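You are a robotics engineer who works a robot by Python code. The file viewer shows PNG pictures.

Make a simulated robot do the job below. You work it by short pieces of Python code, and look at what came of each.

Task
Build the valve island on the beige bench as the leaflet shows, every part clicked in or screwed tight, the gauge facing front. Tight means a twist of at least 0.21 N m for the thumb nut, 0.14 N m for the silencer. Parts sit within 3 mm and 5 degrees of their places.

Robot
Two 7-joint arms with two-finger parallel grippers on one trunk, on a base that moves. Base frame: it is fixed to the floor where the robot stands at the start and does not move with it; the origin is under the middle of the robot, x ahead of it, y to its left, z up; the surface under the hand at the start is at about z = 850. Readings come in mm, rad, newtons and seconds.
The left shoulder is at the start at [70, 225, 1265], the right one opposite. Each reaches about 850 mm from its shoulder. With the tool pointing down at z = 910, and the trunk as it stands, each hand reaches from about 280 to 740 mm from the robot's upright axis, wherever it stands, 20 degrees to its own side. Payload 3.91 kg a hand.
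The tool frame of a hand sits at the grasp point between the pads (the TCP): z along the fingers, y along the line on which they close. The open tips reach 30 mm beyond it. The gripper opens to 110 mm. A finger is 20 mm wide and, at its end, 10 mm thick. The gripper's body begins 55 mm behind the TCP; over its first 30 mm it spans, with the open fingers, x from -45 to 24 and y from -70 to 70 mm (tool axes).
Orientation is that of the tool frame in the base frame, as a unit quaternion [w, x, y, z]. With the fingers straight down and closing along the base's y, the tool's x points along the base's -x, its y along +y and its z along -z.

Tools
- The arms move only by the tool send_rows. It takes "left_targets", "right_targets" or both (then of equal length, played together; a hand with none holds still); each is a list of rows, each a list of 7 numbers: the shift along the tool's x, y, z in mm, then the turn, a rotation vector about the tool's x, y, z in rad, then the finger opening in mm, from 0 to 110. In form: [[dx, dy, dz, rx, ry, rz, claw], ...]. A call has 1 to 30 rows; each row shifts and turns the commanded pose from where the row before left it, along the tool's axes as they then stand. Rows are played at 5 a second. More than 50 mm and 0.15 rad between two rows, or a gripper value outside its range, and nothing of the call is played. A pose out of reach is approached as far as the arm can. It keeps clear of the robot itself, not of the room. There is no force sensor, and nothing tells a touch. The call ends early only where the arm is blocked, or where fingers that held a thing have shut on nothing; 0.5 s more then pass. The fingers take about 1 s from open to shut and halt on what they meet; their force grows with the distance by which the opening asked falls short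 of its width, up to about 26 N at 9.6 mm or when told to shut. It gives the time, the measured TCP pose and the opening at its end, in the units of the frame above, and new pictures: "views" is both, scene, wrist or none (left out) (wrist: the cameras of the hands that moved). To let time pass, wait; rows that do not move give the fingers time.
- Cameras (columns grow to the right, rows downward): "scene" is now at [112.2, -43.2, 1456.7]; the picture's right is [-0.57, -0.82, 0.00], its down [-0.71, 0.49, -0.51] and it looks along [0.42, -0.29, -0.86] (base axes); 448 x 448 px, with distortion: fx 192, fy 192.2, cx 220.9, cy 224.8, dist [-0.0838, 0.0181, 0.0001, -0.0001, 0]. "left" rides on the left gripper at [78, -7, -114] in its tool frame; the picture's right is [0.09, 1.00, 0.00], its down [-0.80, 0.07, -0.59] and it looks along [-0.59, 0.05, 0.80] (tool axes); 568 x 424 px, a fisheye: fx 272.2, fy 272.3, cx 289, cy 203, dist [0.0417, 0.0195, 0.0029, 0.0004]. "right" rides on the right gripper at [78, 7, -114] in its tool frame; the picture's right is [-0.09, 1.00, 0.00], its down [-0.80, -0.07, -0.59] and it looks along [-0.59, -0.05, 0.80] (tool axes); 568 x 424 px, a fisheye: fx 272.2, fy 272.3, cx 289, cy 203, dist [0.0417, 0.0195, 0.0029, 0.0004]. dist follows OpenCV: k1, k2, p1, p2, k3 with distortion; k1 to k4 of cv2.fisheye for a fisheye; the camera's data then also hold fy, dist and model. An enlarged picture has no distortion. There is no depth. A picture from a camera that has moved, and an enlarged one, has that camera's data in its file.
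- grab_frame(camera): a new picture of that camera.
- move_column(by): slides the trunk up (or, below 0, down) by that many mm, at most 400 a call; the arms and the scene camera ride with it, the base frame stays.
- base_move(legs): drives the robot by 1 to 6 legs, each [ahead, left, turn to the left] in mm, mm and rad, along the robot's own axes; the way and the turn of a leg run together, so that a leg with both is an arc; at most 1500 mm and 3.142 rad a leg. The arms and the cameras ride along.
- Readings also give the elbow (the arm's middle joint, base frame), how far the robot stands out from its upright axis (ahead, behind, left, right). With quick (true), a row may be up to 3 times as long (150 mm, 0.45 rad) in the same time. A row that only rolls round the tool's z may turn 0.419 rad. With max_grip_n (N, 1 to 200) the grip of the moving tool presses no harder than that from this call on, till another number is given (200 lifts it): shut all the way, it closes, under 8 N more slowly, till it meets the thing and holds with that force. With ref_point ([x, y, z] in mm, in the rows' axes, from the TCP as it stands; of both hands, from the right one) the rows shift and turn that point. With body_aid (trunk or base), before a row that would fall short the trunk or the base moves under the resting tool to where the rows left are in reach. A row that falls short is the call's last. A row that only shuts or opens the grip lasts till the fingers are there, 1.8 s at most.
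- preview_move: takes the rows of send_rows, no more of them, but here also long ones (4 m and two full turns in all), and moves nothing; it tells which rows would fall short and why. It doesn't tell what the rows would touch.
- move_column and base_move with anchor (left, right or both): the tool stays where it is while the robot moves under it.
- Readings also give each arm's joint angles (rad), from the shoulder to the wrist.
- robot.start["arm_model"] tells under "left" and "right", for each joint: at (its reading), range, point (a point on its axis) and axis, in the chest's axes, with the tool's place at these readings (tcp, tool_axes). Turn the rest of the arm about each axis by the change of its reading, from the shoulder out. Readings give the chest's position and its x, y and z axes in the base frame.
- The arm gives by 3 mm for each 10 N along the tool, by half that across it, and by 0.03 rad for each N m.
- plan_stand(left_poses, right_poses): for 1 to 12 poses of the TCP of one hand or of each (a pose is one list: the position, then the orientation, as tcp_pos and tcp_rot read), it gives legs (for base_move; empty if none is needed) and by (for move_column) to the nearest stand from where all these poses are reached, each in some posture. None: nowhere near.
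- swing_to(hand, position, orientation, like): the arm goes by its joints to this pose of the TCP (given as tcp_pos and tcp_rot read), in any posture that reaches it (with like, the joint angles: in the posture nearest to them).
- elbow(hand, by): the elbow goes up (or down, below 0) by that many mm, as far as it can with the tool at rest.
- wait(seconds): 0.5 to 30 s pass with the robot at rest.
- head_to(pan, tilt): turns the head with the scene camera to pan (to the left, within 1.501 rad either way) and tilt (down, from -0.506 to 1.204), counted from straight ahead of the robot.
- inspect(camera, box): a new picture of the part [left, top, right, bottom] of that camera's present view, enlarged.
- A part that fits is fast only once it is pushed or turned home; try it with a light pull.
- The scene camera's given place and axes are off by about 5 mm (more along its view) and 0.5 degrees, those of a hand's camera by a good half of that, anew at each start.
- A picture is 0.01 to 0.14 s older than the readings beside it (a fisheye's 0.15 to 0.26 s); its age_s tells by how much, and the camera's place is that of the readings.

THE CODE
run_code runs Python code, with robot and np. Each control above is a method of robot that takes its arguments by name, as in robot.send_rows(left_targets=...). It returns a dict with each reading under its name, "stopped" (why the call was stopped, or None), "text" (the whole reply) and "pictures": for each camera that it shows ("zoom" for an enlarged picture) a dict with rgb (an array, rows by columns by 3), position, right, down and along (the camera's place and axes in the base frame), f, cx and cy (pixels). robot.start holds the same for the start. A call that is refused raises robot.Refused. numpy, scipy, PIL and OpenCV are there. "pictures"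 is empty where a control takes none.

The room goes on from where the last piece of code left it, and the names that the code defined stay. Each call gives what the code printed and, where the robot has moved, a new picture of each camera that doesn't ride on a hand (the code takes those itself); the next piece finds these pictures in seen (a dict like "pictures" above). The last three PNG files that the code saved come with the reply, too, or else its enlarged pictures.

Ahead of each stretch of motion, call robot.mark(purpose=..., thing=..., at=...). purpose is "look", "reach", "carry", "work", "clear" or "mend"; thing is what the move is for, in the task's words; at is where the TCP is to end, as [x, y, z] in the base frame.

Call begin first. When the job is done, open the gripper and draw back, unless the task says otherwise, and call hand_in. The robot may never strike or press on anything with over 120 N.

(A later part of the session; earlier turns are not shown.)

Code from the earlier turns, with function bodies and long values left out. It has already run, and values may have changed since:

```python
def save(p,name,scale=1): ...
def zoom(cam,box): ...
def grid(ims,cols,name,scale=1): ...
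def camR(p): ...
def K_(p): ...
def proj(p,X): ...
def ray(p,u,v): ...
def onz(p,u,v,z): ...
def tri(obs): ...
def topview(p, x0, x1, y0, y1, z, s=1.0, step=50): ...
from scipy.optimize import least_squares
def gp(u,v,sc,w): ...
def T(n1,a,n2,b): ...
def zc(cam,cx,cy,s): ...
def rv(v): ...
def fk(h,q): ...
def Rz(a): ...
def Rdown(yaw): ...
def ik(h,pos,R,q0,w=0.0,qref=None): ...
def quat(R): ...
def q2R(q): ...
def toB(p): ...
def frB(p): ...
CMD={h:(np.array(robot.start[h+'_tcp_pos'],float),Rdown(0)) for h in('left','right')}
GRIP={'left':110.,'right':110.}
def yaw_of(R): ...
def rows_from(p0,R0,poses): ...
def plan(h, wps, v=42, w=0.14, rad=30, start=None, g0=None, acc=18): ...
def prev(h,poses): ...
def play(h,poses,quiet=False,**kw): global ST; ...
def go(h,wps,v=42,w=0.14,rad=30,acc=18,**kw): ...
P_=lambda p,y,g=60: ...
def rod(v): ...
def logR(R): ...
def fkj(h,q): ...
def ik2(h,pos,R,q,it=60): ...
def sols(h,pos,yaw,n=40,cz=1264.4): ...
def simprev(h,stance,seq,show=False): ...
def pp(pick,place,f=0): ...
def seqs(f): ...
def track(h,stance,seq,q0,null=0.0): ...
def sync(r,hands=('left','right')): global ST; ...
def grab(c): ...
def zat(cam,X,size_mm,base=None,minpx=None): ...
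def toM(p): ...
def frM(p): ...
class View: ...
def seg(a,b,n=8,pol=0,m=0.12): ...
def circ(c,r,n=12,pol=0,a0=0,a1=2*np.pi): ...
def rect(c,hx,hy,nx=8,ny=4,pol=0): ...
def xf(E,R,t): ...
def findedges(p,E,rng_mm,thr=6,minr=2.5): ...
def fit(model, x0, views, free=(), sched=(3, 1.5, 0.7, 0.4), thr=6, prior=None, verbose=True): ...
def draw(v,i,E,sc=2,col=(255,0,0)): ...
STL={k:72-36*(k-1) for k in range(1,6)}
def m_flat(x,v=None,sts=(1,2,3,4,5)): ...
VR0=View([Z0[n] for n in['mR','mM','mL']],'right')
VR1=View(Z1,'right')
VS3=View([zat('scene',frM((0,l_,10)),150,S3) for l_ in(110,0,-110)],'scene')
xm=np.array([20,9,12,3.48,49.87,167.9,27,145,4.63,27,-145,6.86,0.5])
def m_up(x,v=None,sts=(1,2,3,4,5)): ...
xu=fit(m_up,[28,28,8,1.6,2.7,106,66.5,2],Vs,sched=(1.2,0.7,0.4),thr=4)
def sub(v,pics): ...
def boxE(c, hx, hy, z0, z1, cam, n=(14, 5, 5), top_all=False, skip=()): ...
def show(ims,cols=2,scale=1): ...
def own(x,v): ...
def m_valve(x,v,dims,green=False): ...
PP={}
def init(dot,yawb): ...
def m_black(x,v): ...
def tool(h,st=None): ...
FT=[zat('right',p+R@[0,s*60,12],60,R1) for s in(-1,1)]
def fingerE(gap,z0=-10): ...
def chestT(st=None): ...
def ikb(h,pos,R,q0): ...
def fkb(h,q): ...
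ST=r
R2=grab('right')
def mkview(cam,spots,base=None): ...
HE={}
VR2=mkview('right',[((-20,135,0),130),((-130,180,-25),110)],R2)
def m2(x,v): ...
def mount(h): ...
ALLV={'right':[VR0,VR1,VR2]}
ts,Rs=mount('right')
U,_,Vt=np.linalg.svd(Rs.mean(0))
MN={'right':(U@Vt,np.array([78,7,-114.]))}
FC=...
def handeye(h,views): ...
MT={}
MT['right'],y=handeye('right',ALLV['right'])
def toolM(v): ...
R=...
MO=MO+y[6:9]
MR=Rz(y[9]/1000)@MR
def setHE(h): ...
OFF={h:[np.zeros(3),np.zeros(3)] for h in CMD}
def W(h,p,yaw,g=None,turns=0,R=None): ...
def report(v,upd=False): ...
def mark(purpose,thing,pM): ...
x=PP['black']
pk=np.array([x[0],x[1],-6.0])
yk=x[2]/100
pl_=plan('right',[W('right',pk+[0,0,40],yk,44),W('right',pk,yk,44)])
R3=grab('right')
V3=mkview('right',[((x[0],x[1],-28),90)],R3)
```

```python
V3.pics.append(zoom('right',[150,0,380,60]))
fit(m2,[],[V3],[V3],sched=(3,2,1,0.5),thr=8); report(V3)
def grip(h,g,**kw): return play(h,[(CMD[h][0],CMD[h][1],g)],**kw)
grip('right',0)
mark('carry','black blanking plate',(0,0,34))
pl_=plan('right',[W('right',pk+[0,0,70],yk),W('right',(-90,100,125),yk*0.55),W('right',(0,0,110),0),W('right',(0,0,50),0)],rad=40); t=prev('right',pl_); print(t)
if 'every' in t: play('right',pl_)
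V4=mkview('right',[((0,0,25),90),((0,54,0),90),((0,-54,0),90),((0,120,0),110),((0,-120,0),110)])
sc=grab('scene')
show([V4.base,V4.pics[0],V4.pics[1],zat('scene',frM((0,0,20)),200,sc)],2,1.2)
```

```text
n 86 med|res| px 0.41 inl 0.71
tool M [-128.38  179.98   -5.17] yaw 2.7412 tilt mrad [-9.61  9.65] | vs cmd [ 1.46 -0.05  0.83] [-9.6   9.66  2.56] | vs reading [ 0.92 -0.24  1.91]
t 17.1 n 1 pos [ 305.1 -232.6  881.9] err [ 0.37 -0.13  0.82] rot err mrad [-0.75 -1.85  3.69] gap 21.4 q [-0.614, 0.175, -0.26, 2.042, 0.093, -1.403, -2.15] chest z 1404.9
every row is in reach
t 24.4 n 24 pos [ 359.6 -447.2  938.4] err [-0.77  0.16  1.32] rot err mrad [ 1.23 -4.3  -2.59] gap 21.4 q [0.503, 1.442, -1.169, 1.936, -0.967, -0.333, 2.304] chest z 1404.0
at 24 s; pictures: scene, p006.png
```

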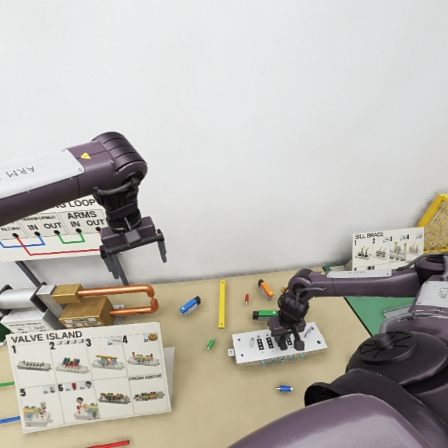

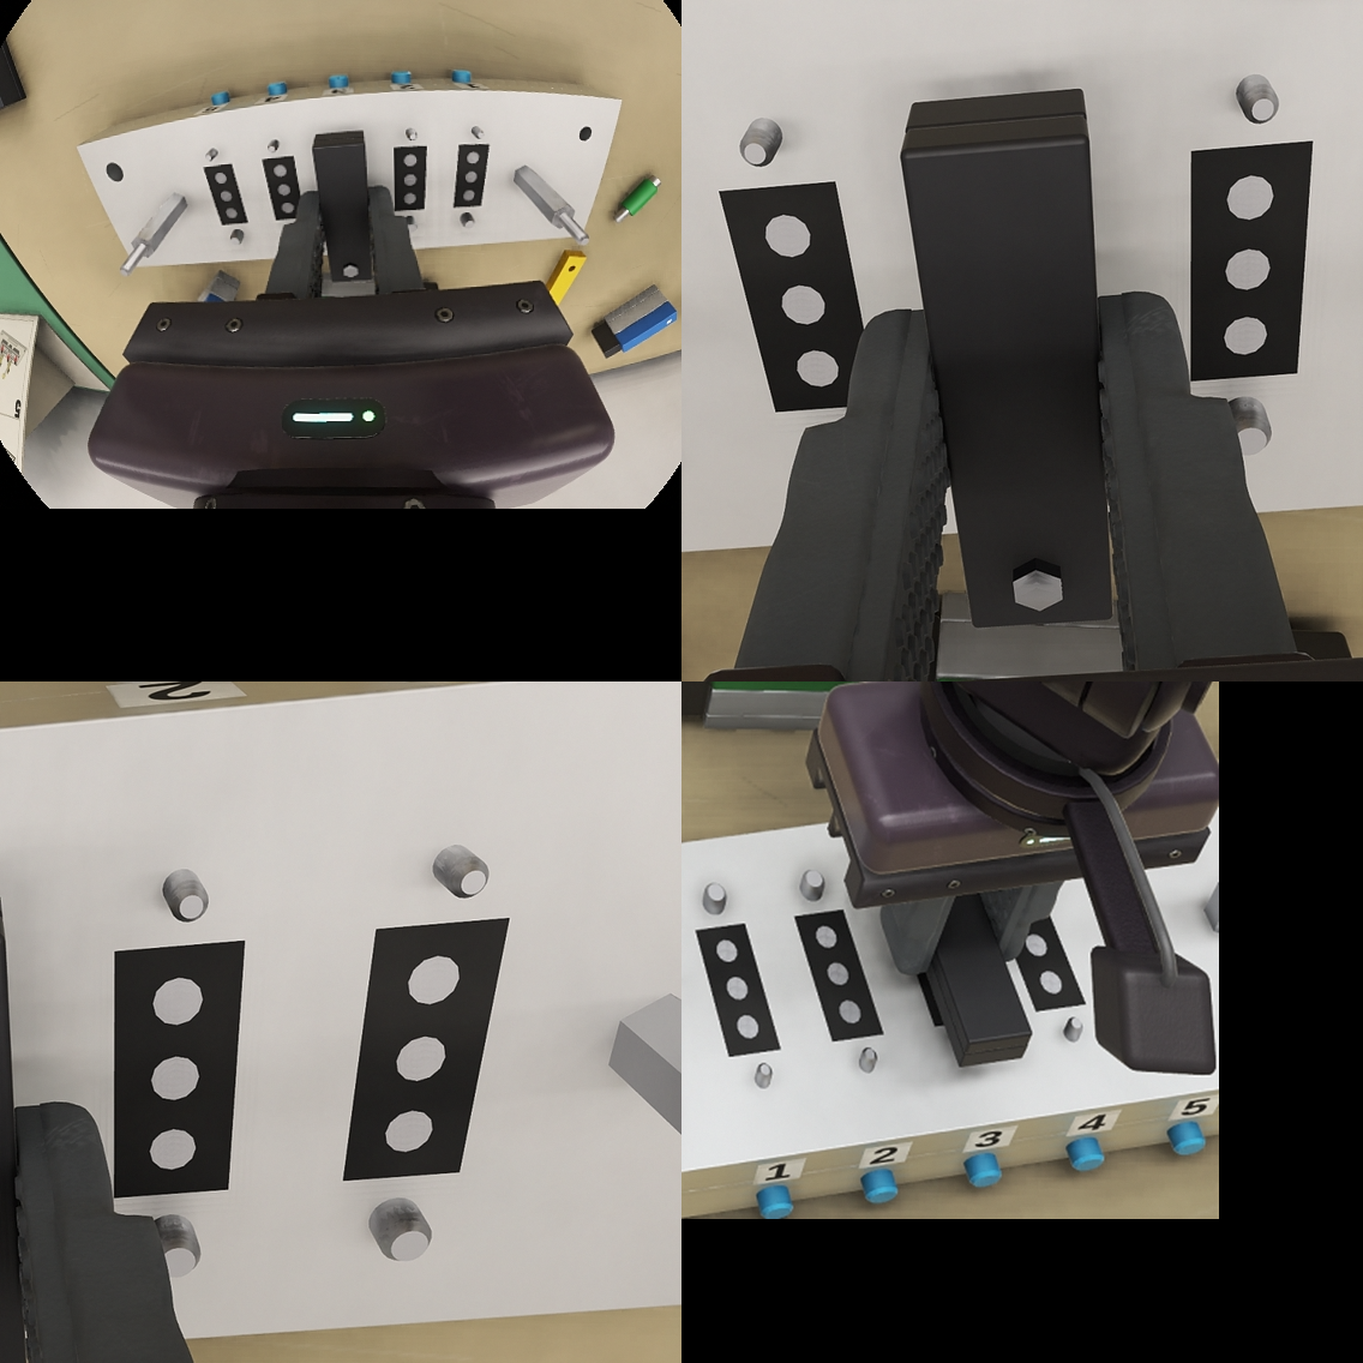

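```python
FREE=[1,2,4,5]
def m_man(x,v): return np.vstack([m_flat(xm,sts=FREE),m_up(xu,sts=FREE)])
def locate(v,sched=(4,3,2,1,0.5,0.3),model=None):
    fit(model or m_man,[],[v],[v],sched=sched,thr=8); return v
def sceneview(spots):
    v=mkview('scene',spots); v.R=LASTS.R.copy(); v.t=LASTS.t.copy(); return v
LASTS=VS3
locate(V4); report(V4); ALLV['right'].append(V4)
VS=sceneview([((0,0,20),120),((0,110,0),140),((0,-110,0),140)]); locate(VS); LASTS=VS
def pose6(x): return rod(np.array([x[3],x[4],0])/100)@Rz(x[5]/100),np.array(x[:3])
def h_black(x,v):
    R,t=pose6(x); c=(v.t-t)@R
    return xf(boxE((0,0),37.8,10.95,0.2,17.8,c,n=(24,10,6)),R,t)
hv=[sub(V4,V4.pics[:1]),sub(VS,VS.pics[:1])]
xb=fit(h_black,[0,0,16,0,0,0],hv,sched=(3,2,1,0.5,0.3),thr=12,prior=lambda x:x[3:5]*1); print(xb,fit.sd)
show([draw(v,0,np.vstack([h_black(xb,v),m_man(0,v)]),1) for v in hv],2,1.3)
```

```text
n 668 med|res| px 0.21 inl 0.97
tool M [-0.57 -0.23 55.52] yaw -0.0018 tilt mrad [ 3.21 -2.86] | vs cmd [-0.57 -0.23  5.52] [ 3.22 -2.85 -1.83] | vs reading [ 0.21 -0.09  4.21]
n 350 med|res| px 0.25 inl 0.99
n 56 med|res| px 0.37 inl 0.88
[-0.26 -0.4  16.52 -0.16 -2.88 -1.48] [0.1  0.1  0.18 0.54 0.49 0.17]
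at 24 s; pictures: p007.png
```

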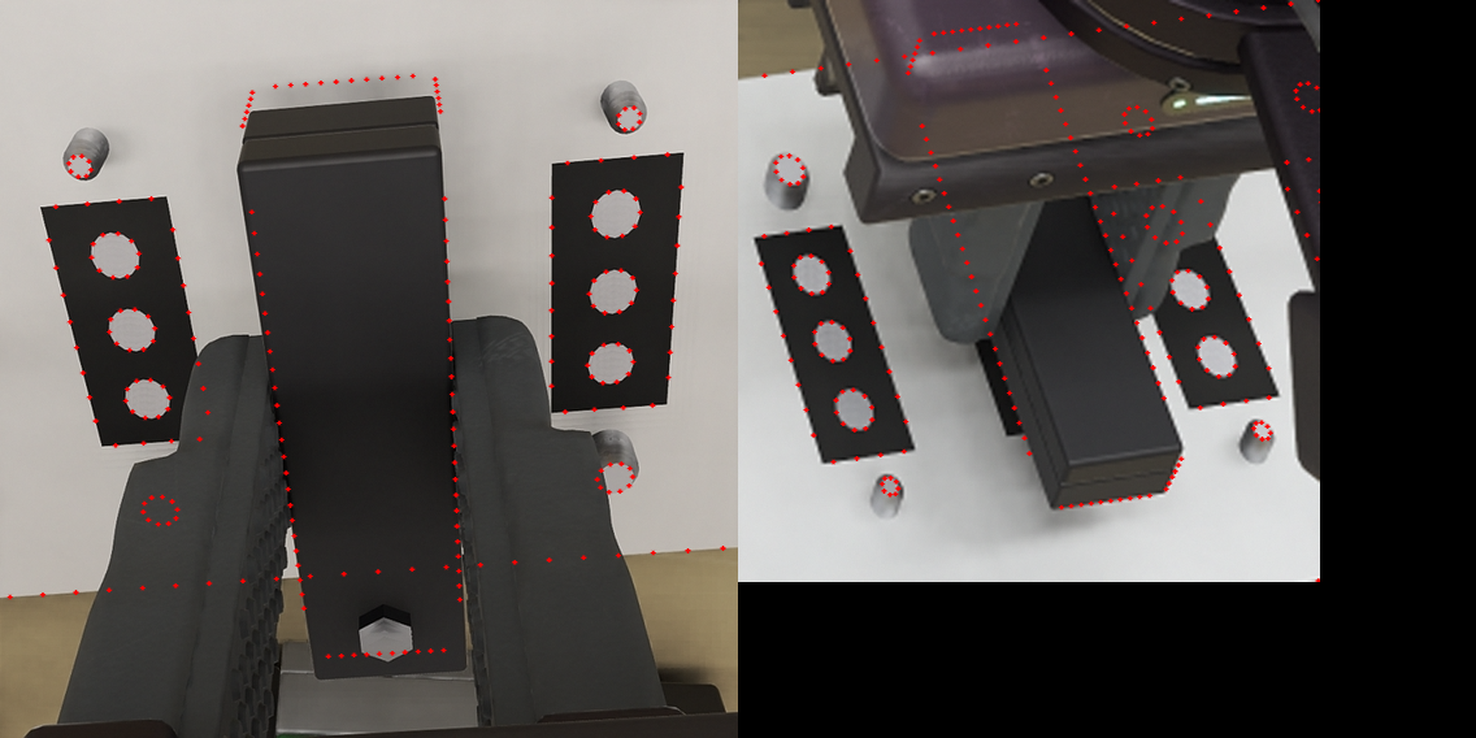

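```python
xb=fit(h_black,[0,0,21,0,0,0],hv,sched=(2,1,0.5,0.3),thr=6,prior=lambda x:x[3:5]*1); print(xb,fit.sd)
show([draw(v,0,np.vstack([h_black(xb,v)]),1) for v in hv]+[draw(V4,i,m_man(0,V4),1) for i in(3,4)],2,1.2)
```

```text
n 82 med|res| px 0.19 inl 0.87
[ 0.89 -0.22 20.43  0.24 -0.28 -0.29] [0.09 0.06 0.15 0.33 0.35 0.09]
at 24 s; pictures: p008.png
```

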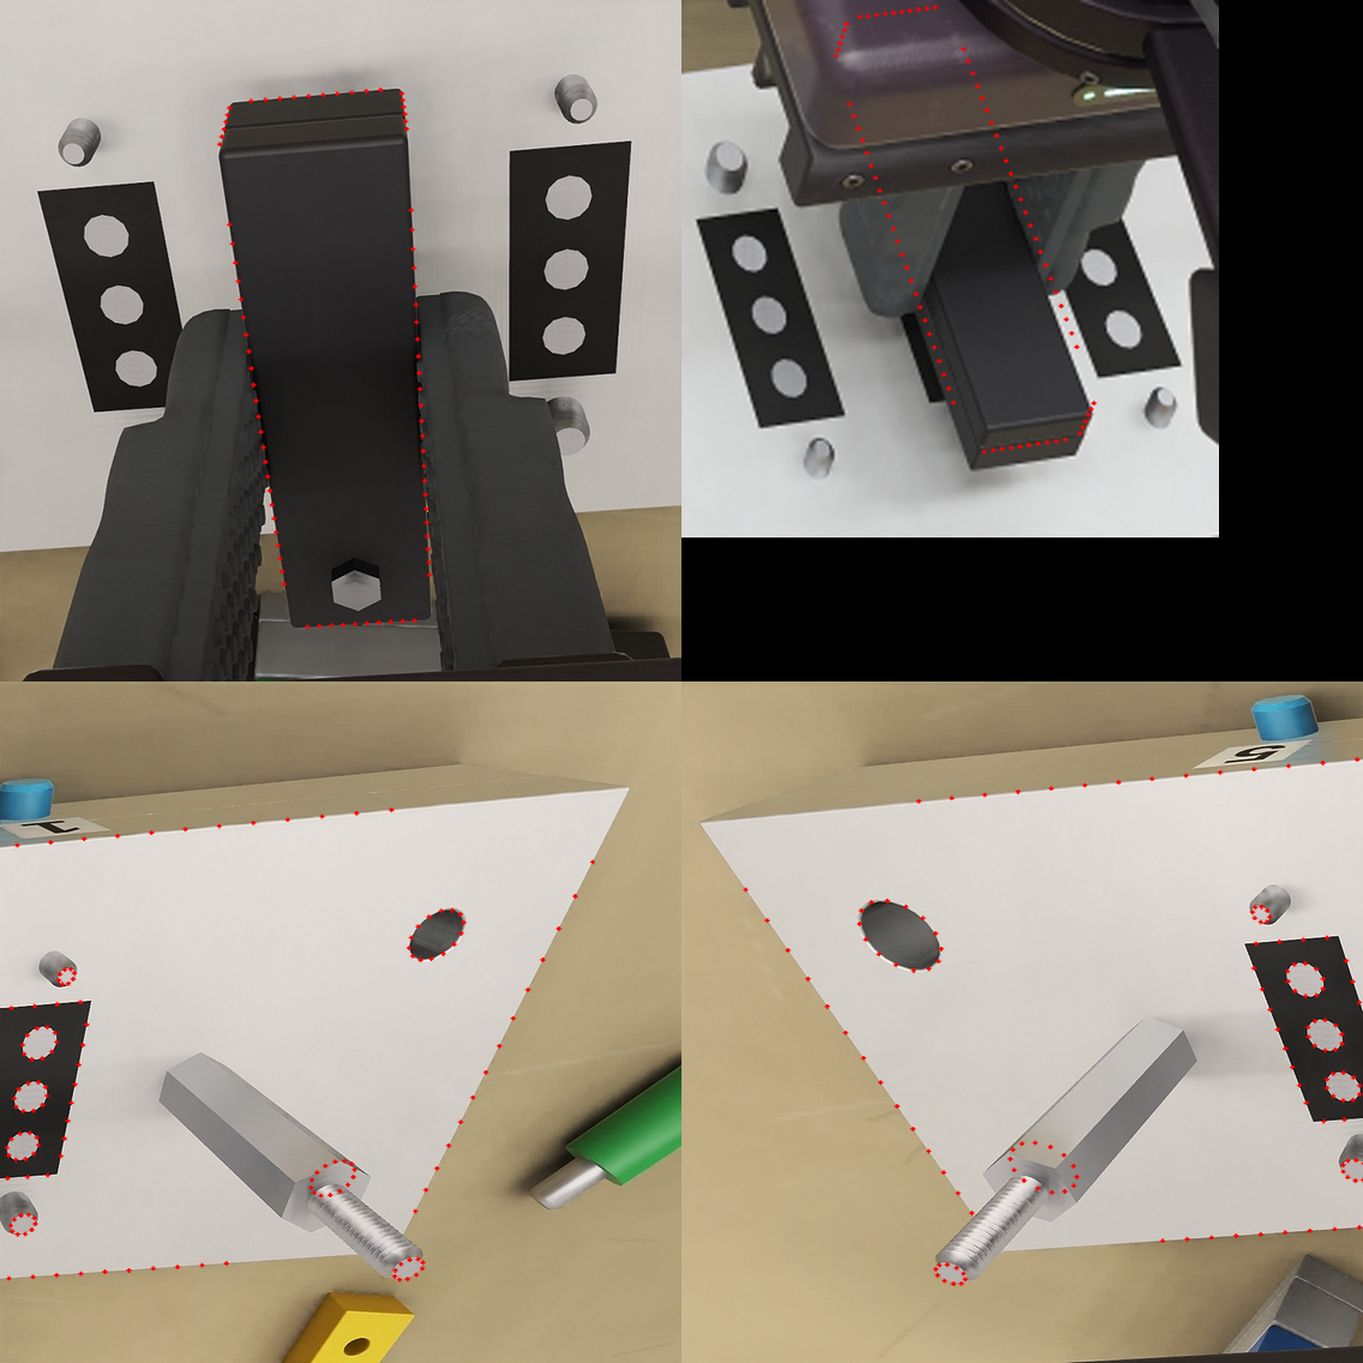

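```python
print([p['age_s'] for p in V4.pics],V4.base['age_s'],[p['position'] for p in V4.pics],V4.base['position'])
ALLV['right'].pop()
V4=mkview('right',[((0,0,25),90),((0,54,0),90),((0,-54,0),90),((0,120,0),110),((0,-120,0),110)])
print([p['age_s'] for p in V4.pics],V4.base['position'])
locate(V4); report(V4)
VS=sceneview([((0,0,20),120),((0,110,0),140),((0,-110,0),140)]); locate(VS); print(VS.t-LASTS.t); LASTS=VS
hv=[sub(V4,V4.pics[:1]),sub(VS,VS.pics[:1])]
xb=fit(h_black,[0.5,0,toolM(V4)[0][2]-35,0,0,0],hv,sched=(2,1,0.5,0.3),thr=6,prior=lambda x:x[3:5]*1); print(xb,fit.sd)
show([draw(v,0,np.vstack([h_black(xb,v)]),1) for v in hv],2,1.2)
```

```text
[0.221, 0.221, 0.221, 0.221, 0.221] 0.221 [array([ 289.6, -412.3, 1051.1]), array([ 289.6, -412.3, 1051.1]), array([ 289.6, -412.3, 1051.1]), array([ 289.6, -412.3, 1051.1]), array([ 289.6, -412.3, 1051.1])] [ 289.6 -412.3 1051.1]
[0.221, 0.221, 0.221, 0.221, 0.221] [ 289.6 -412.3 1051.1]
n 668 med|res| px 0.21 inl 0.97
tool M [-0.57 -0.22 55.52] yaw -0.0018 tilt mrad [ 3.21 -2.85] | vs cmd [-0.57 -0.22  5.52] [ 3.21 -2.85 -1.83] | vs reading [ 0.21 -0.09  4.21]
n 350 med|res| px 0.25 inl 0.99
[ 0.01  0.03 -0.02]
n 85 med|res| px 0.27 inl 0.84
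[ 2.46 -0.3  17.61 -0.01 -7.36 -0.68] [0.07 0.06 0.12 0.37 0.35 0.12]
at 24 s; pictures: p009.png
```

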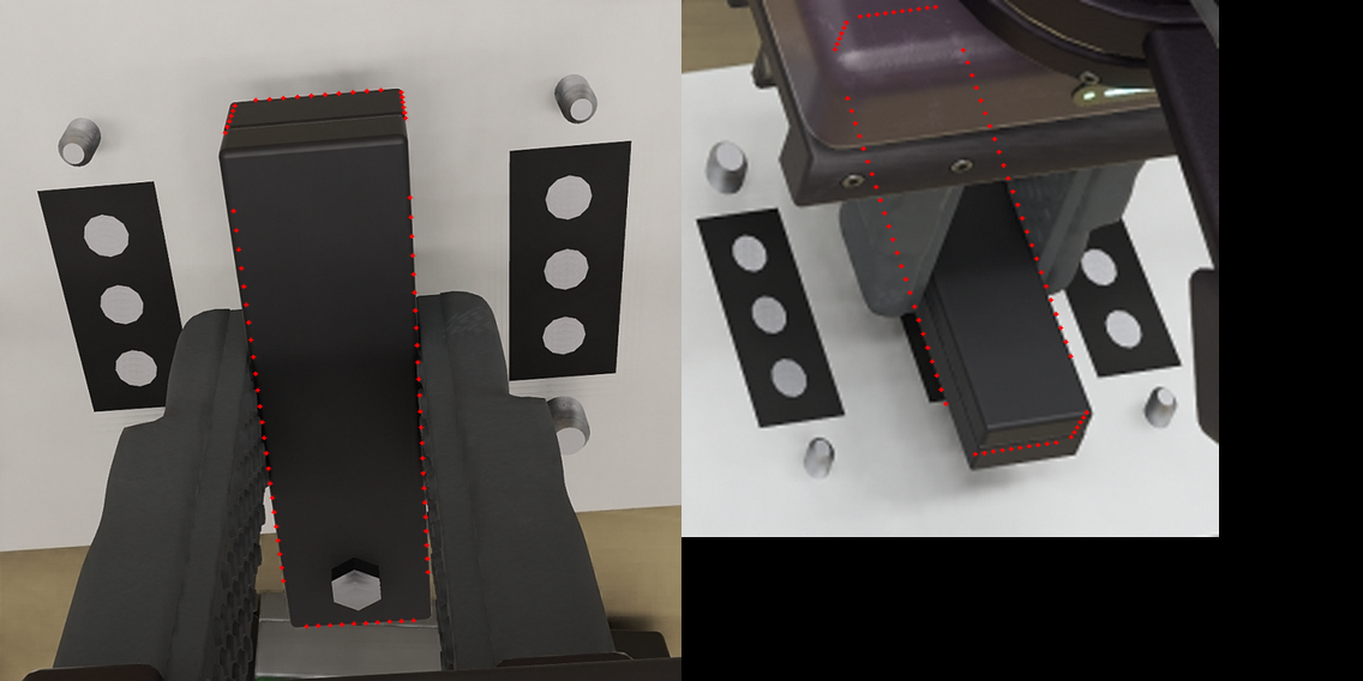

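```python
def settle(s=0.5):
    global ST
    ST=robot.wait(seconds=s)
settle(); print(ST['time_s'],toM(ST['right_tcp_pos']))
V4=mkview('right',[((0,0,25),90),((0,54,0),90),((0,-54,0),90),((0,120,0),110),((0,-120,0),110)])
locate(V4); report(V4)
VS=sceneview([((0,0,20),120),((0,110,0),140),((0,-110,0),140)]); locate(VS); print(VS.t-LASTS.t); LASTS=VS
hv=[sub(V4,V4.pics[:1]),sub(VS,VS.pics[:1])]
xb=fit(h_black,[0.5,0,toolM(V4)[0][2]-35,0,0,0],hv,sched=(2,1,0.5,0.3),thr=6,prior=lambda x:x[3:5]*1); print(xb,fit.sd)
show([draw(v,0,np.vstack([h_black(xb,v)]),1) for v in hv],2,1.2)
```

```text
24.9 [-0.46  0.42 51.32]
n 666 med|res| px 0.21 inl 0.97
tool M [-2.11 -0.25 50.27] yaw -0.0001 tilt mrad [ 2.98 -4.33] | vs cmd [-2.11 -0.25  0.27] [ 2.98 -4.33 -0.11] | vs reading [-1.66 -0.67 -1.04]
n 352 med|res| px 0.25 inl 0.99
[-0.36  0.18 -0.23]
n 106 med|res| px 0.28 inl 0.85
[-0.18 -0.33 14.35 -0.1  -2.21 -0.24] [0.06 0.06 0.1  0.34 0.26 0.09]
at 25 s; pictures: scene, p010.png
```

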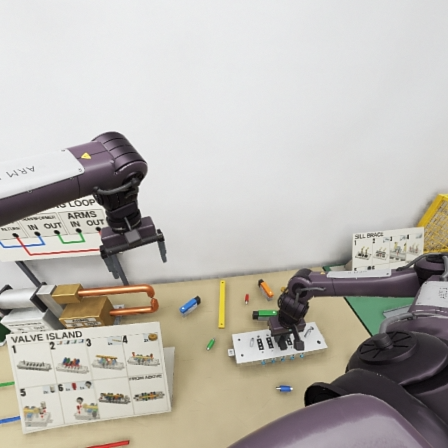

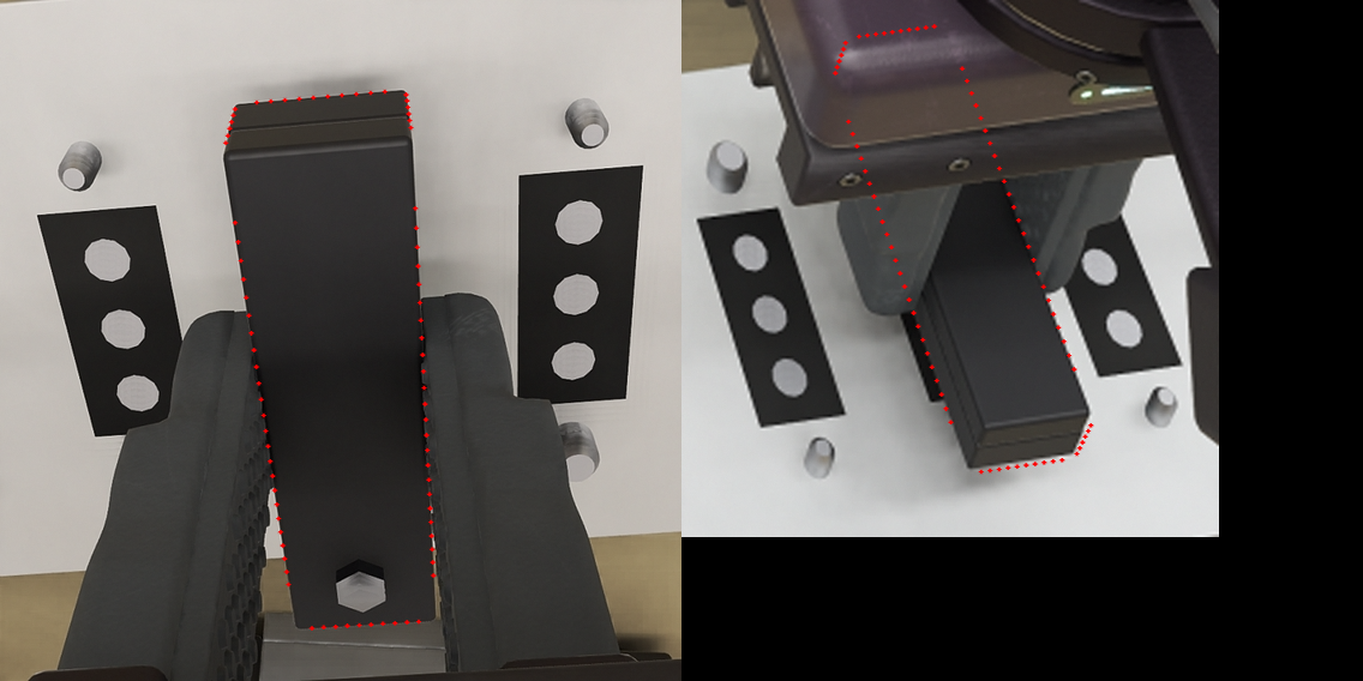

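```python
def both():
    for v,pr in zip(hv,(lambda x:x[3:5]*3,lambda x:np.r_[x[3:5]*10,(x[2]-xb[2])*10])):
        x=fit(h_black,[-0.5,0,toolM(V4)[0][2]-35,0,0,0],[v],sched=(2,1,0.5,0.3),thr=15,prior=pr,verbose=False); print(v.cam,x)
        if v.cam=='right': xb[:]=x
both()
settle(1.0); print(ST['time_s'],toM(ST['right_tcp_pos']))
V4=mkview('right',[((0,0,25),90),((0,54,0),90),((0,-54,0),90),((0,120,0),110),((0,-120,0),110)])
locate(V4); report(V4)
VS=sceneview([((0,0,20),120),((0,110,0),140),((0,-110,0),140)]); locate(VS); print(VS.t-LASTS.t); LASTS=VS
hv=[sub(V4,V4.pics[:1]),sub(VS,VS.pics[:1])]; both()
```

```text
right [-0.6  -0.3  14.88  0.03  0.05 -0.19]
scene [ 0.09  0.22 14.88 -0.    0.    0.03]
25.9 [-0.49  0.51 51.42]
n 669 med|res| px 0.18 inl 0.97
tool M [-1.56  0.49 50.24] yaw -0.0001 tilt mrad [ 2.97 -5.23] | vs cmd [-1.56  0.49  0.24] [ 2.97 -5.23 -0.07] | vs reading [-1.07 -0.02 -1.18]
n 352 med|res| px 0.36 inl 0.97
[-1.15  0.14 -0.68]
right [ 0.02  0.39 14.7   0.02  0.05 -0.21]
scene [-0.09  0.11 14.7  -0.    0.   -0.1 ]
at 26 s; pictures: scene, 210_zoom.png, 211_zoom.png, 212_zoom.png
```

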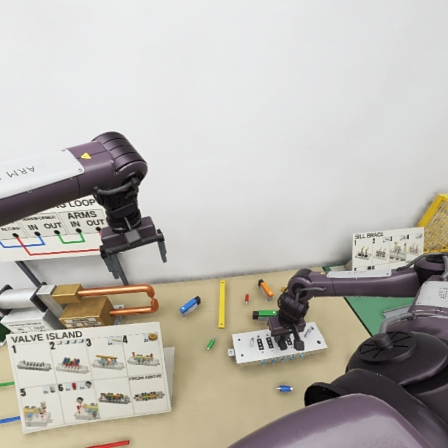

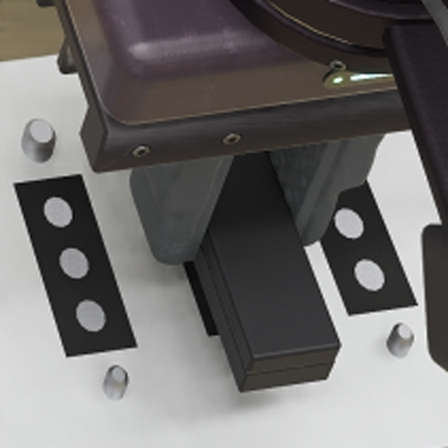

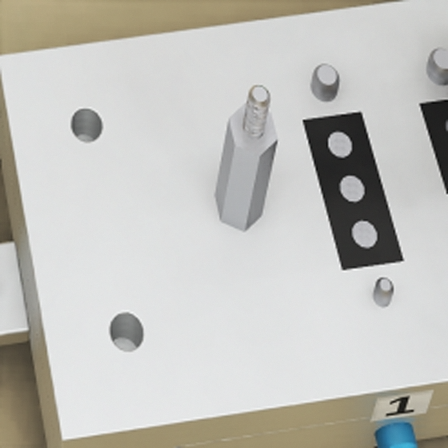

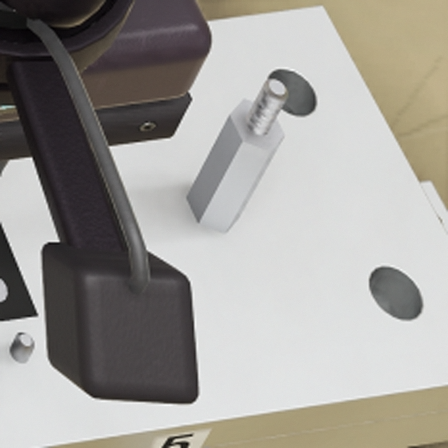

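```python
ALLV['right'].append(V4)
def rel(h,d,dyaw=0,g=None): return (CMD[h][0]+MR@np.array(d,float),Rz(dyaw)@CMD[h][1],GRIP[h] if g is None else g)
mark('work','black blanking plate',(0,0,35))
play('right',[rel('right',(0,-0.15,-z)) for z in(4,8,11,14,17,20,20,20)])
SP=[((0,0,10),90),((0,54,0),90),((0,-54,0),90),((0,120,0),110),((0,-120,0),110)]
def chk_black():
    global V
    V=mkview('right',SP); locate(V); p,R=report(V); v=sub(V,V.pics[:1])
    x=fit(h_black,[0,0,max(0,p[2]-35.5)*0.7,0,0,0],[v],sched=(3,2,1,0.5,0.3),thr=12,prior=lambda x:x[3:5]*1); print('part',x)
    show([draw(v,0,h_black(x,v),1),zat('scene',frM((-10,0,10)),100)],2,1.2)
chk_black()
```

```text
t 27.5 n 8 pos [ 360.3 -447.4  921.6] err [-0.02  0.1   4.52] rot err mrad [ 0.86 -6.26 -2.59] gap 21.4 q [0.485, 1.405, -1.18, 1.885, -0.939, -0.342, 2.274] chest z 1404.1
n 662 med|res| px 0.19 inl 0.98
tool M [-1.48  0.09 35.12] yaw -0.0003 tilt mrad [ 1.88 -6.59] | vs cmd [-1.48  0.24  5.12] [ 1.88 -6.59 -0.29] | vs reading [-1.43  0.16  0.6 ]
n 68 med|res| px 0.09 inl 0.93
part [ 0.1   0.01 -0.04  0.12 -0.59 -0.13]
at 28 s; pictures: scene, p011.png
```

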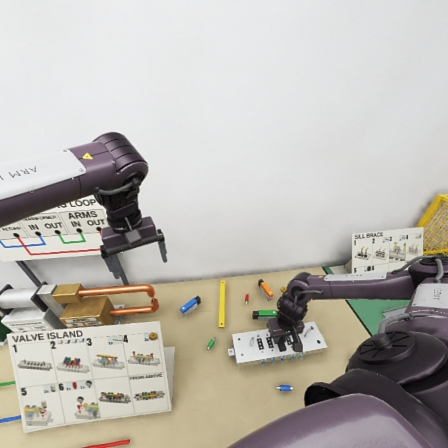

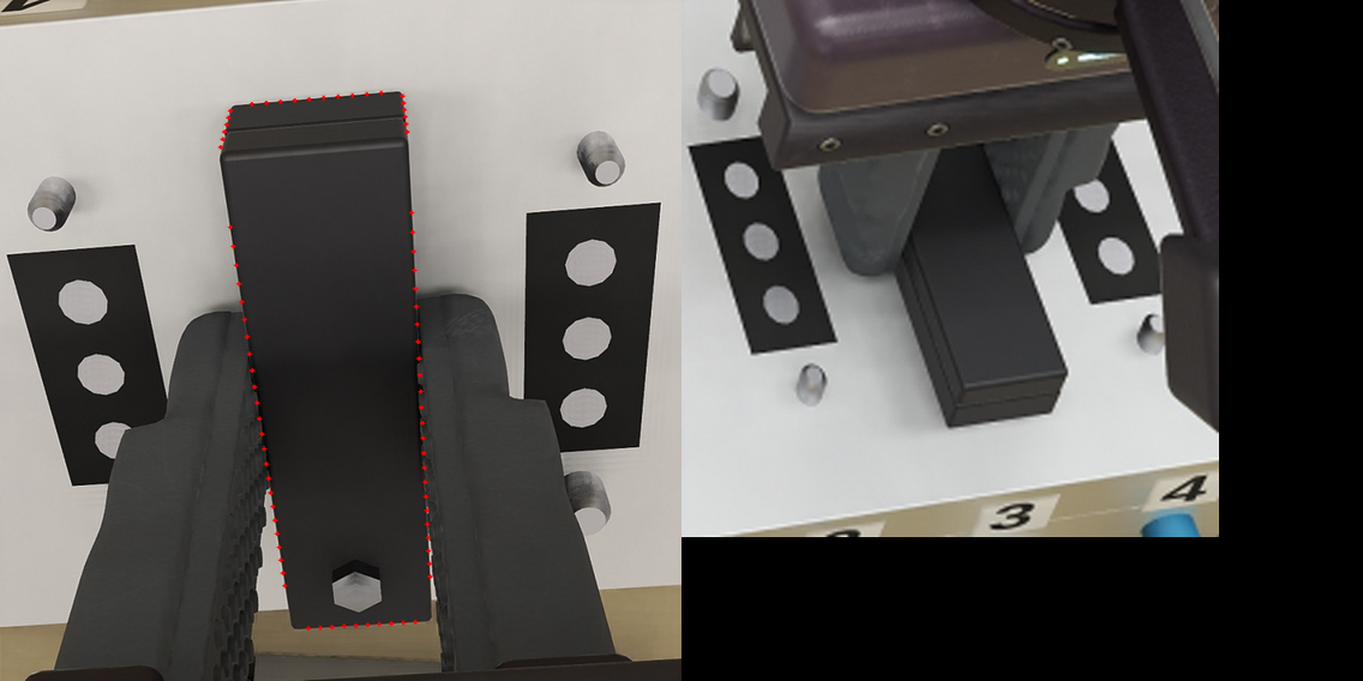

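```python
play('right',[rel('right',(0,0,z)) for z in(4,7,7,7)])
chk_black()
```

```text
t 28.4 n 4 pos [ 360.3 -447.4  921.6] err [-0.02  0.1  -2.48] rot err mrad [ 1.23 -4.3  -2.59] gap 21.4 q [0.483, 1.412, -1.178, 1.895, -0.937, -0.346, 2.279] chest z 1404.3
n 663 med|res| px 0.18 inl 0.98
tool M [-1.43  0.04 35.11] yaw 0.0001 tilt mrad [ 2.38 -4.87] | vs cmd [-1.43  0.19 -1.89] [ 2.38 -4.87  0.06] | vs reading [-1.37  0.11  0.59]
n 70 med|res| px 0.12 inl 0.91
part [ 0.08  0.    0.02  0.15 -0.45 -0.1 ]
at 28 s; pictures: scene, p012.png
```

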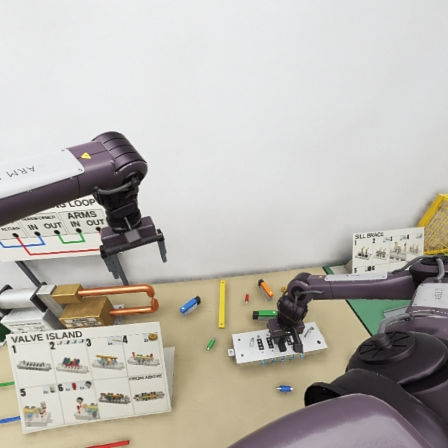

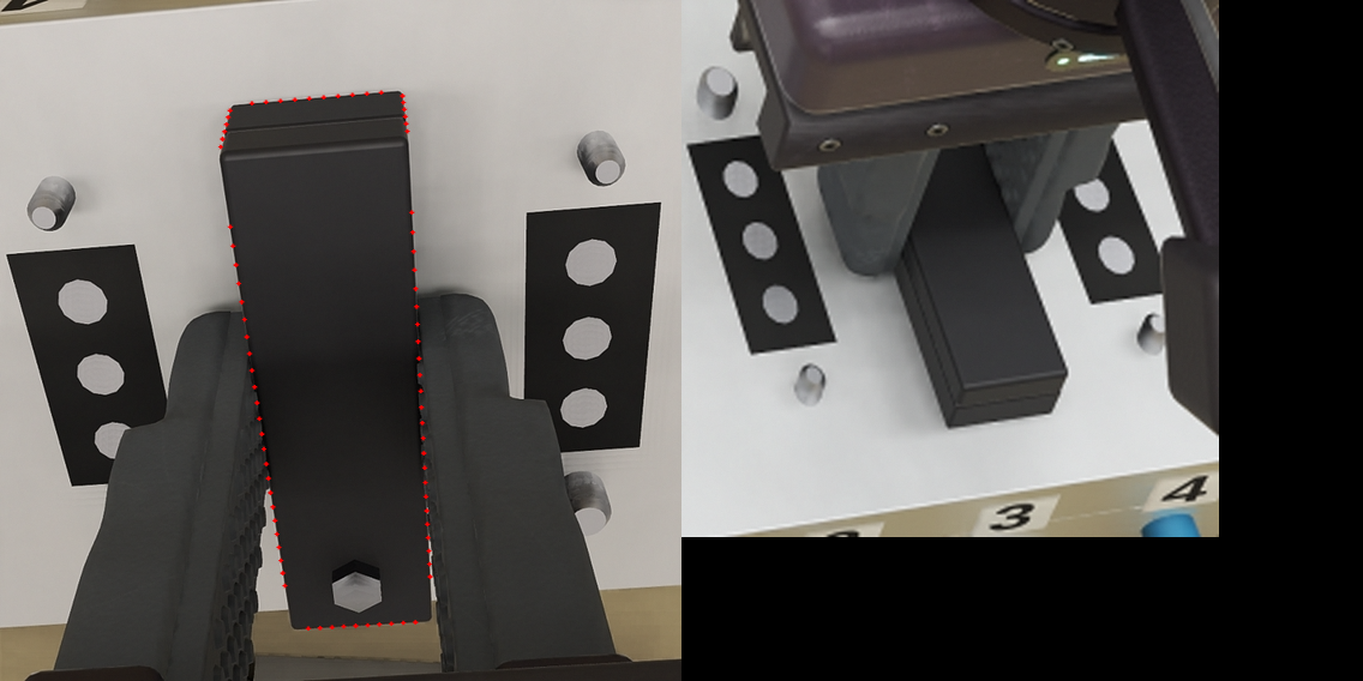

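```python
MT['right']=(MT['right'][0],MT['right'][1]+[1.4,0,0]); setHE('right')
VD=[37.8,10.85,-40,5.8,26,3.5]
def cur(h): return toM(CMD[h][0]),yaw_of(MR.T@CMD[h][1])
def run(h,wps,hold=0,**kw):
    pl_=plan(h,wps,**kw); pl_+= [pl_[-1]]*hold; t=prev(h,pl_)
    if 'every row' not in t: print(len(pl_),t); raise RuntimeError('preview')
    return play(h,pl_)
x=PP['green']; pk=np.array([x[0],x[1],18.]); yk=x[2]/100
mark('clear','black blanking plate',(0,0,70))
play('right',[rel('right',(0,0,-1.5),g=34)],quiet=True)
mark('reach','green valve',pk)
run('right',[W('right',(0,0,85),0,40),W('right',(pk[0],pk[1],85),yk,44),W('right',pk,yk,44)],hold=1,acc=14)
def chk_pick(k):
    x=PP[k]; v=mkview('right',[((x[0],x[1],-5),100)]); p,R=toolM(v)
    xx=fit(lambda x_,v:m_valve(x_,v,VD,k=='green'),x[:3],[v],sched=(3,2,1,0.5)); print('valve in tool',(np.array([xx[0],xx[1],6])-p)@R,xx[2]/100-yaw_of(R))
    show([v.base,draw(v,0,m_valve(xx,v,VD,k=='green'),1)],2,1.2); return v
v=chk_pick('green')
```

```text
t 33.2 n 16 pos [ 470.2 -481.3  905.5] err [-0.89  0.84  0.42] rot err mrad [ 0.72  2.73 -2.65] gap 43.3 q [0.726, 1.133, -1.21, 1.415, -1.093, -0.255, 0.674] chest z 1404.2
n 50 med|res| px 0.35 inl 0.74
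valve in tool [ 0.19 -0.52 11.13] 0.005227213428609323
at 33 s; pictures: scene, p013.png
```

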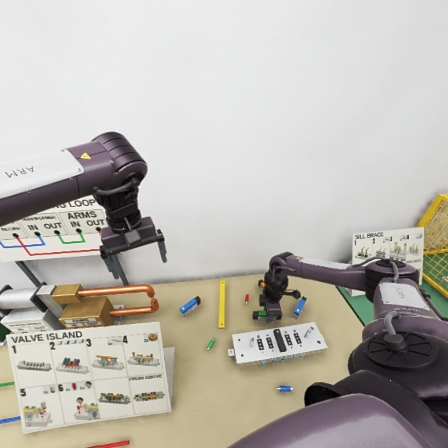

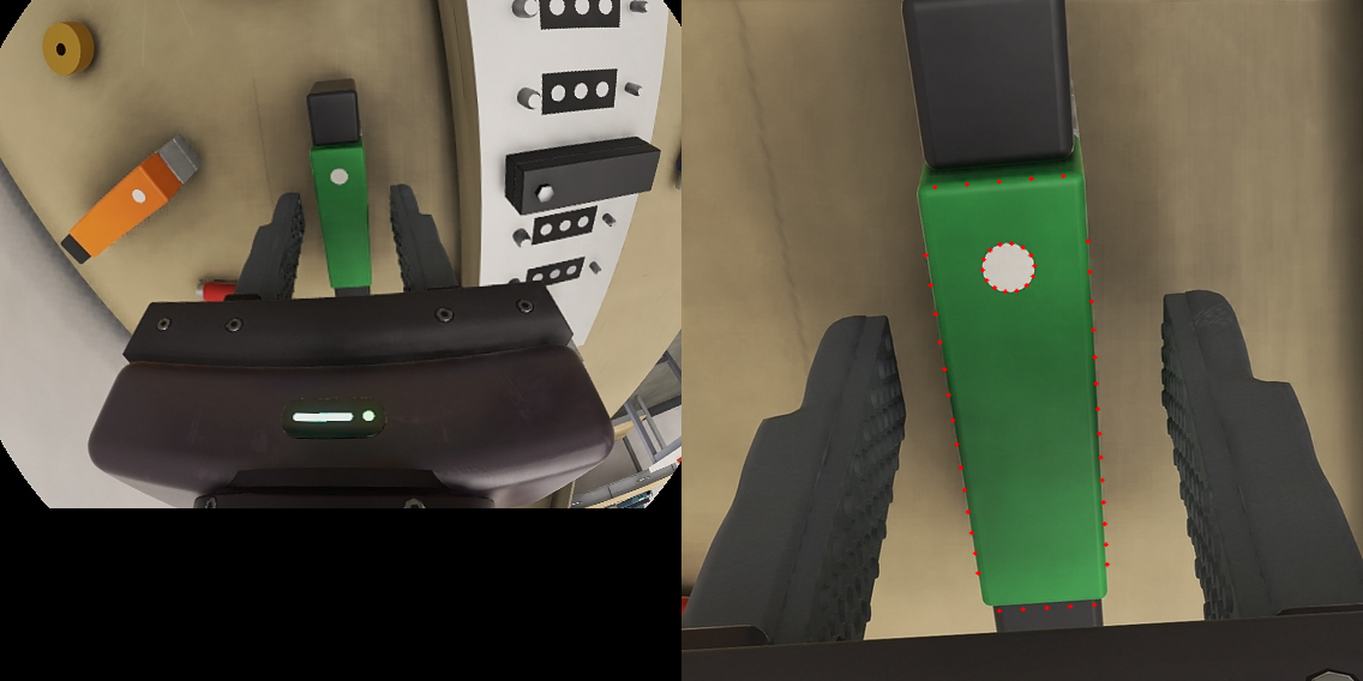

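```python
grip('right',0,quiet=True)
mark('carry','green valve',(0,36,58))
run('right',[W('right',(pk[0],pk[1],102),yk),W('right',(0,36,102),0),W('right',(0,36,73),0)],acc=12,rad=20); settle(0.8)
FREE=[1,4,5]
def h_valve(x,v,green=False):
    R,t=pose6(x); c=(v.t-t)@R; hx,hy,z1=37.75,10.75,45.75
    E=[boxE((0,0),hx,hy,0.2,z1,c,n=(24,10,8),skip=('x+','x-') if green else ('x+',)),circ((-26,0,46.2),3.5,24,-1),seg((hx,-hy,z1),(hx,hy,z1),10)]
    return xf(np.vstack(E),R,t)
def chk_valve(k,green=False,z=None,scene=True):
    global V,VS,LASTS
    l_=STL[k]; V=mkview('right',[((0,l_,toM(ST['right_tcp_pos'])[2]-22),95),((0,54,0),100),((0,-54,0),100),((0,125,0),110),((0,-125,0),110)]); locate(V); p,R=report(V); v=sub(V,V.pics[:1])
    m=lambda x,v:h_valve(x,v,green)
    x=fit(m,[p[0],p[1],p[2]-58 if z is None else z,0,0,0],[v],sched=(3,2,1,0.5,0.3),thr=8,prior=lambda x:x[3:5]*1); print('part',x-[0,l_,0,0,0,0],fit.sd); ims=[draw(v,0,m(x,v),1)]
    if scene:
        VS=sceneview([((-15,l_,25),130),((0,110,0),140),((0,-110,0),140)]); locate(VS); w=sub(VS,VS.pics[:1])
        x2=fit(m,x,[w],sched=(1.5,1,0.5),thr=10,prior=lambda y:np.r_[(y-x)[2:5]*10],verbose=False); print('scene',x2-[0,l_,0,0,0,0]); ims.append(draw(w,0,m(x,w),1))
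    show(ims,2,1.2); return x
xv=chk_valve(2,True)
```

```text
t 38.1 n 16 pos [ 372.7 -412.9  959.5] err [-0.74  0.91 -0.58] rot err mrad [ 4.67  3.19 -0.62] gap 21.5 q [0.613, 1.382, -1.182, 1.991, -1.105, -0.363, 2.429] chest z 1403.9
n 568 med|res| px 0.19 inl 0.98
tool M [ 0.43 36.34 72.74] yaw 0.0009 tilt mrad [4.6  2.01] | vs cmd [ 0.43  0.34 -0.26] [4.6  2.01 0.9 ] | vs reading [ 1.21 -0.45  0.02]
n 87 med|res| px 0.12 inl 0.95
part [-1.44  0.42 16.62  0.02  2.44 -0.39] [0.22 0.19 0.2  0.42 0.23 0.07]
n 374 med|res| px 0.30 inl 0.99
scene [-1.44  1.04 16.62  0.04  2.44  0.85]
at 39 s; pictures: scene, p014.png
```

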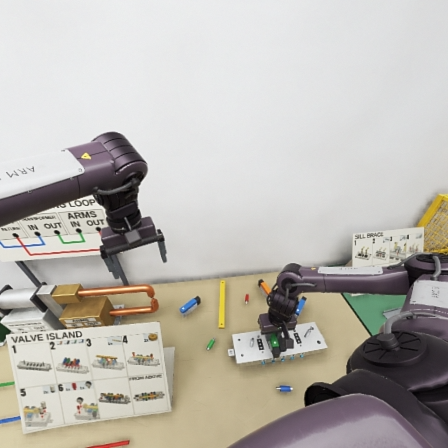

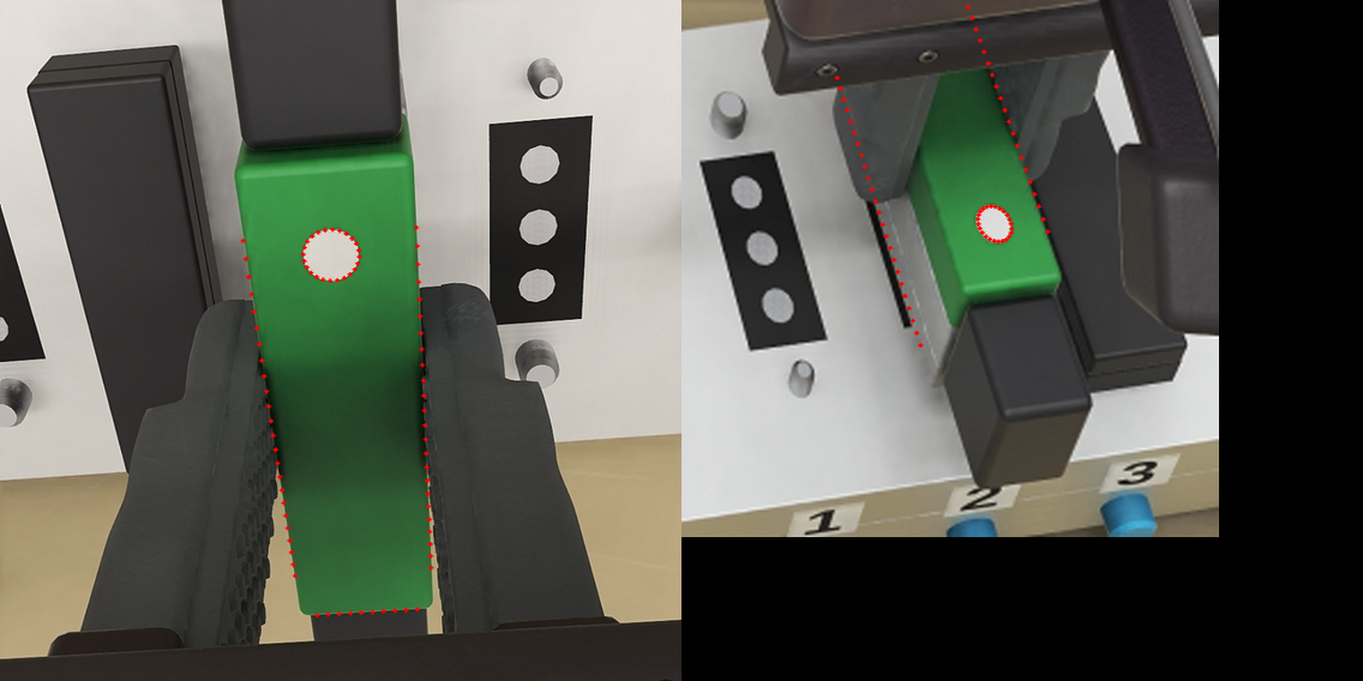

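```python
def h_valve(x,v,green=False,d=None):
    R,t=pose6(x); c=(v.t-t)@R; hx,hy,dz,dr=VDIM if d is None else d; z1=45.75
    E=[boxE((0,0),hx,hy,0.2,z1,c,n=(24,10,8),skip=('x+','x-') if green else ('x+',)),circ((-26,0,dz),dr,24,-1),seg((hx,-hy,z1),(hx,hy,z1),10)]
    return xf(np.vstack(E),R,t)
VDIM=[37.75,10.75,46.2,3.5]
hv=[sub(V,V.pics[:1]),sub(VS,VS.pics[:1])]
for vs in (hv,hv[:1]):
    x=fit(lambda x,v:h_valve(x,v,True,x[6:]),[0.3,36.3,15.5,0,0,0,*VDIM],vs,sched=(2,1,0.5,0.3),thr=8,prior=lambda x:np.r_[x[3:5]*20,(x[6:]-VDIM)*3]); print(x,fit.sd)
```

```text
n 135 med|res| px 0.16 inl 0.96
[ 0.11 36.35 15.24  0.    0.   -0.33 37.73 10.88 47.25  3.51] [0.07 0.02 0.13 0.03 0.03 0.08 0.12 0.02 0.16 0.02]
n 95 med|res| px 0.13 inl 0.96
[-0.4  36.39 15.77 -0.    0.   -0.4  37.74 10.82 47.9   3.47] [0.56 0.05 0.64 0.02 0.03 0.08 0.17 0.06 0.63 0.04]
at 39 s; pictures: none, as the robot has not moved
```

```python
VDIM=[37.73,10.87,47.2,3.5]
def chk_valve(k,green=False,z=None,scene=True,tp=10):
    global V,VS
    l_=STL[k]; V=mkview('right',[((0,l_,toM(ST['right_tcp_pos'])[2]-22),100),((0,54,0),100),((0,-54,0),100),((0,125,0),110),((0,-125,0),110)]); locate(V); p,R=report(V); vs=[sub(V,V.pics[:1])]
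    m=lambda x,v:h_valve(x,v,green); y0=0 
    x=fit(m,[p[0],p[1],p[2]-57.5 if z is None else z,0,0,0],vs,sched=(3,2,1,0.5,0.3),thr=8,prior=lambda x:x[3:5]*tp); print('part',x-[0,l_,0,0,0,0],fit.sd)
    if scene:
        VS=sceneview([((-15,l_,25),130),((0,110,0),140),((0,-110,0),140)]); locate(VS); vs.append(sub(VS,VS.pics[:1]))
        x2=fit(m,x,vs,sched=(1.5,1,0.5),thr=8,prior=lambda x:x[3:5]*tp); print('both',x2-[0,l_,0,0,0,0])
    show([draw(v,0,m(x,v),1) for v in vs],2,1.2); return x
def press(h,d,depth,over,dyaw=0):
    zs=list(np.linspace(3,depth+over,max(3,int(np.ceil((depth+over-3)/3.6))+1)))
    play(h,[rel(h,(d[0],d[1],-z),dyaw) for z in zs+zs[-1:]*2])
mark('work','green valve',(0,36,58))
press('right',(-0.1,-0.35),15.2,6,0.002)
xv=chk_valve(2,True,scene=False)
```

```text
t 40.7 n 9 pos [ 373.  -413.   944.3] err [-0.22  1.1   5.42] rot err mrad [ 1.6  -2.33  1.31] gap 21.5 q [0.59, 1.356, -1.194, 1.95, -1.066, -0.379, 2.396] chest z 1404.8
n 577 med|res| px 0.20 inl 0.98
tool M [-0.06 36.22 57.66] yaw 0.0016 tilt mrad [ 2.87 -1.41] | vs cmd [0.04 0.57 5.86] [ 2.87 -1.41 -0.43] | vs reading [ 0.64 -0.38  0.45]
n 85 med|res| px 0.15 inl 0.94
part [-0.48  0.25  0.51  0.   -0.02 -0.28] [0.08 0.03 0.11 0.05 0.06 0.09]
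at 41 s; pictures: scene, p015.png
```

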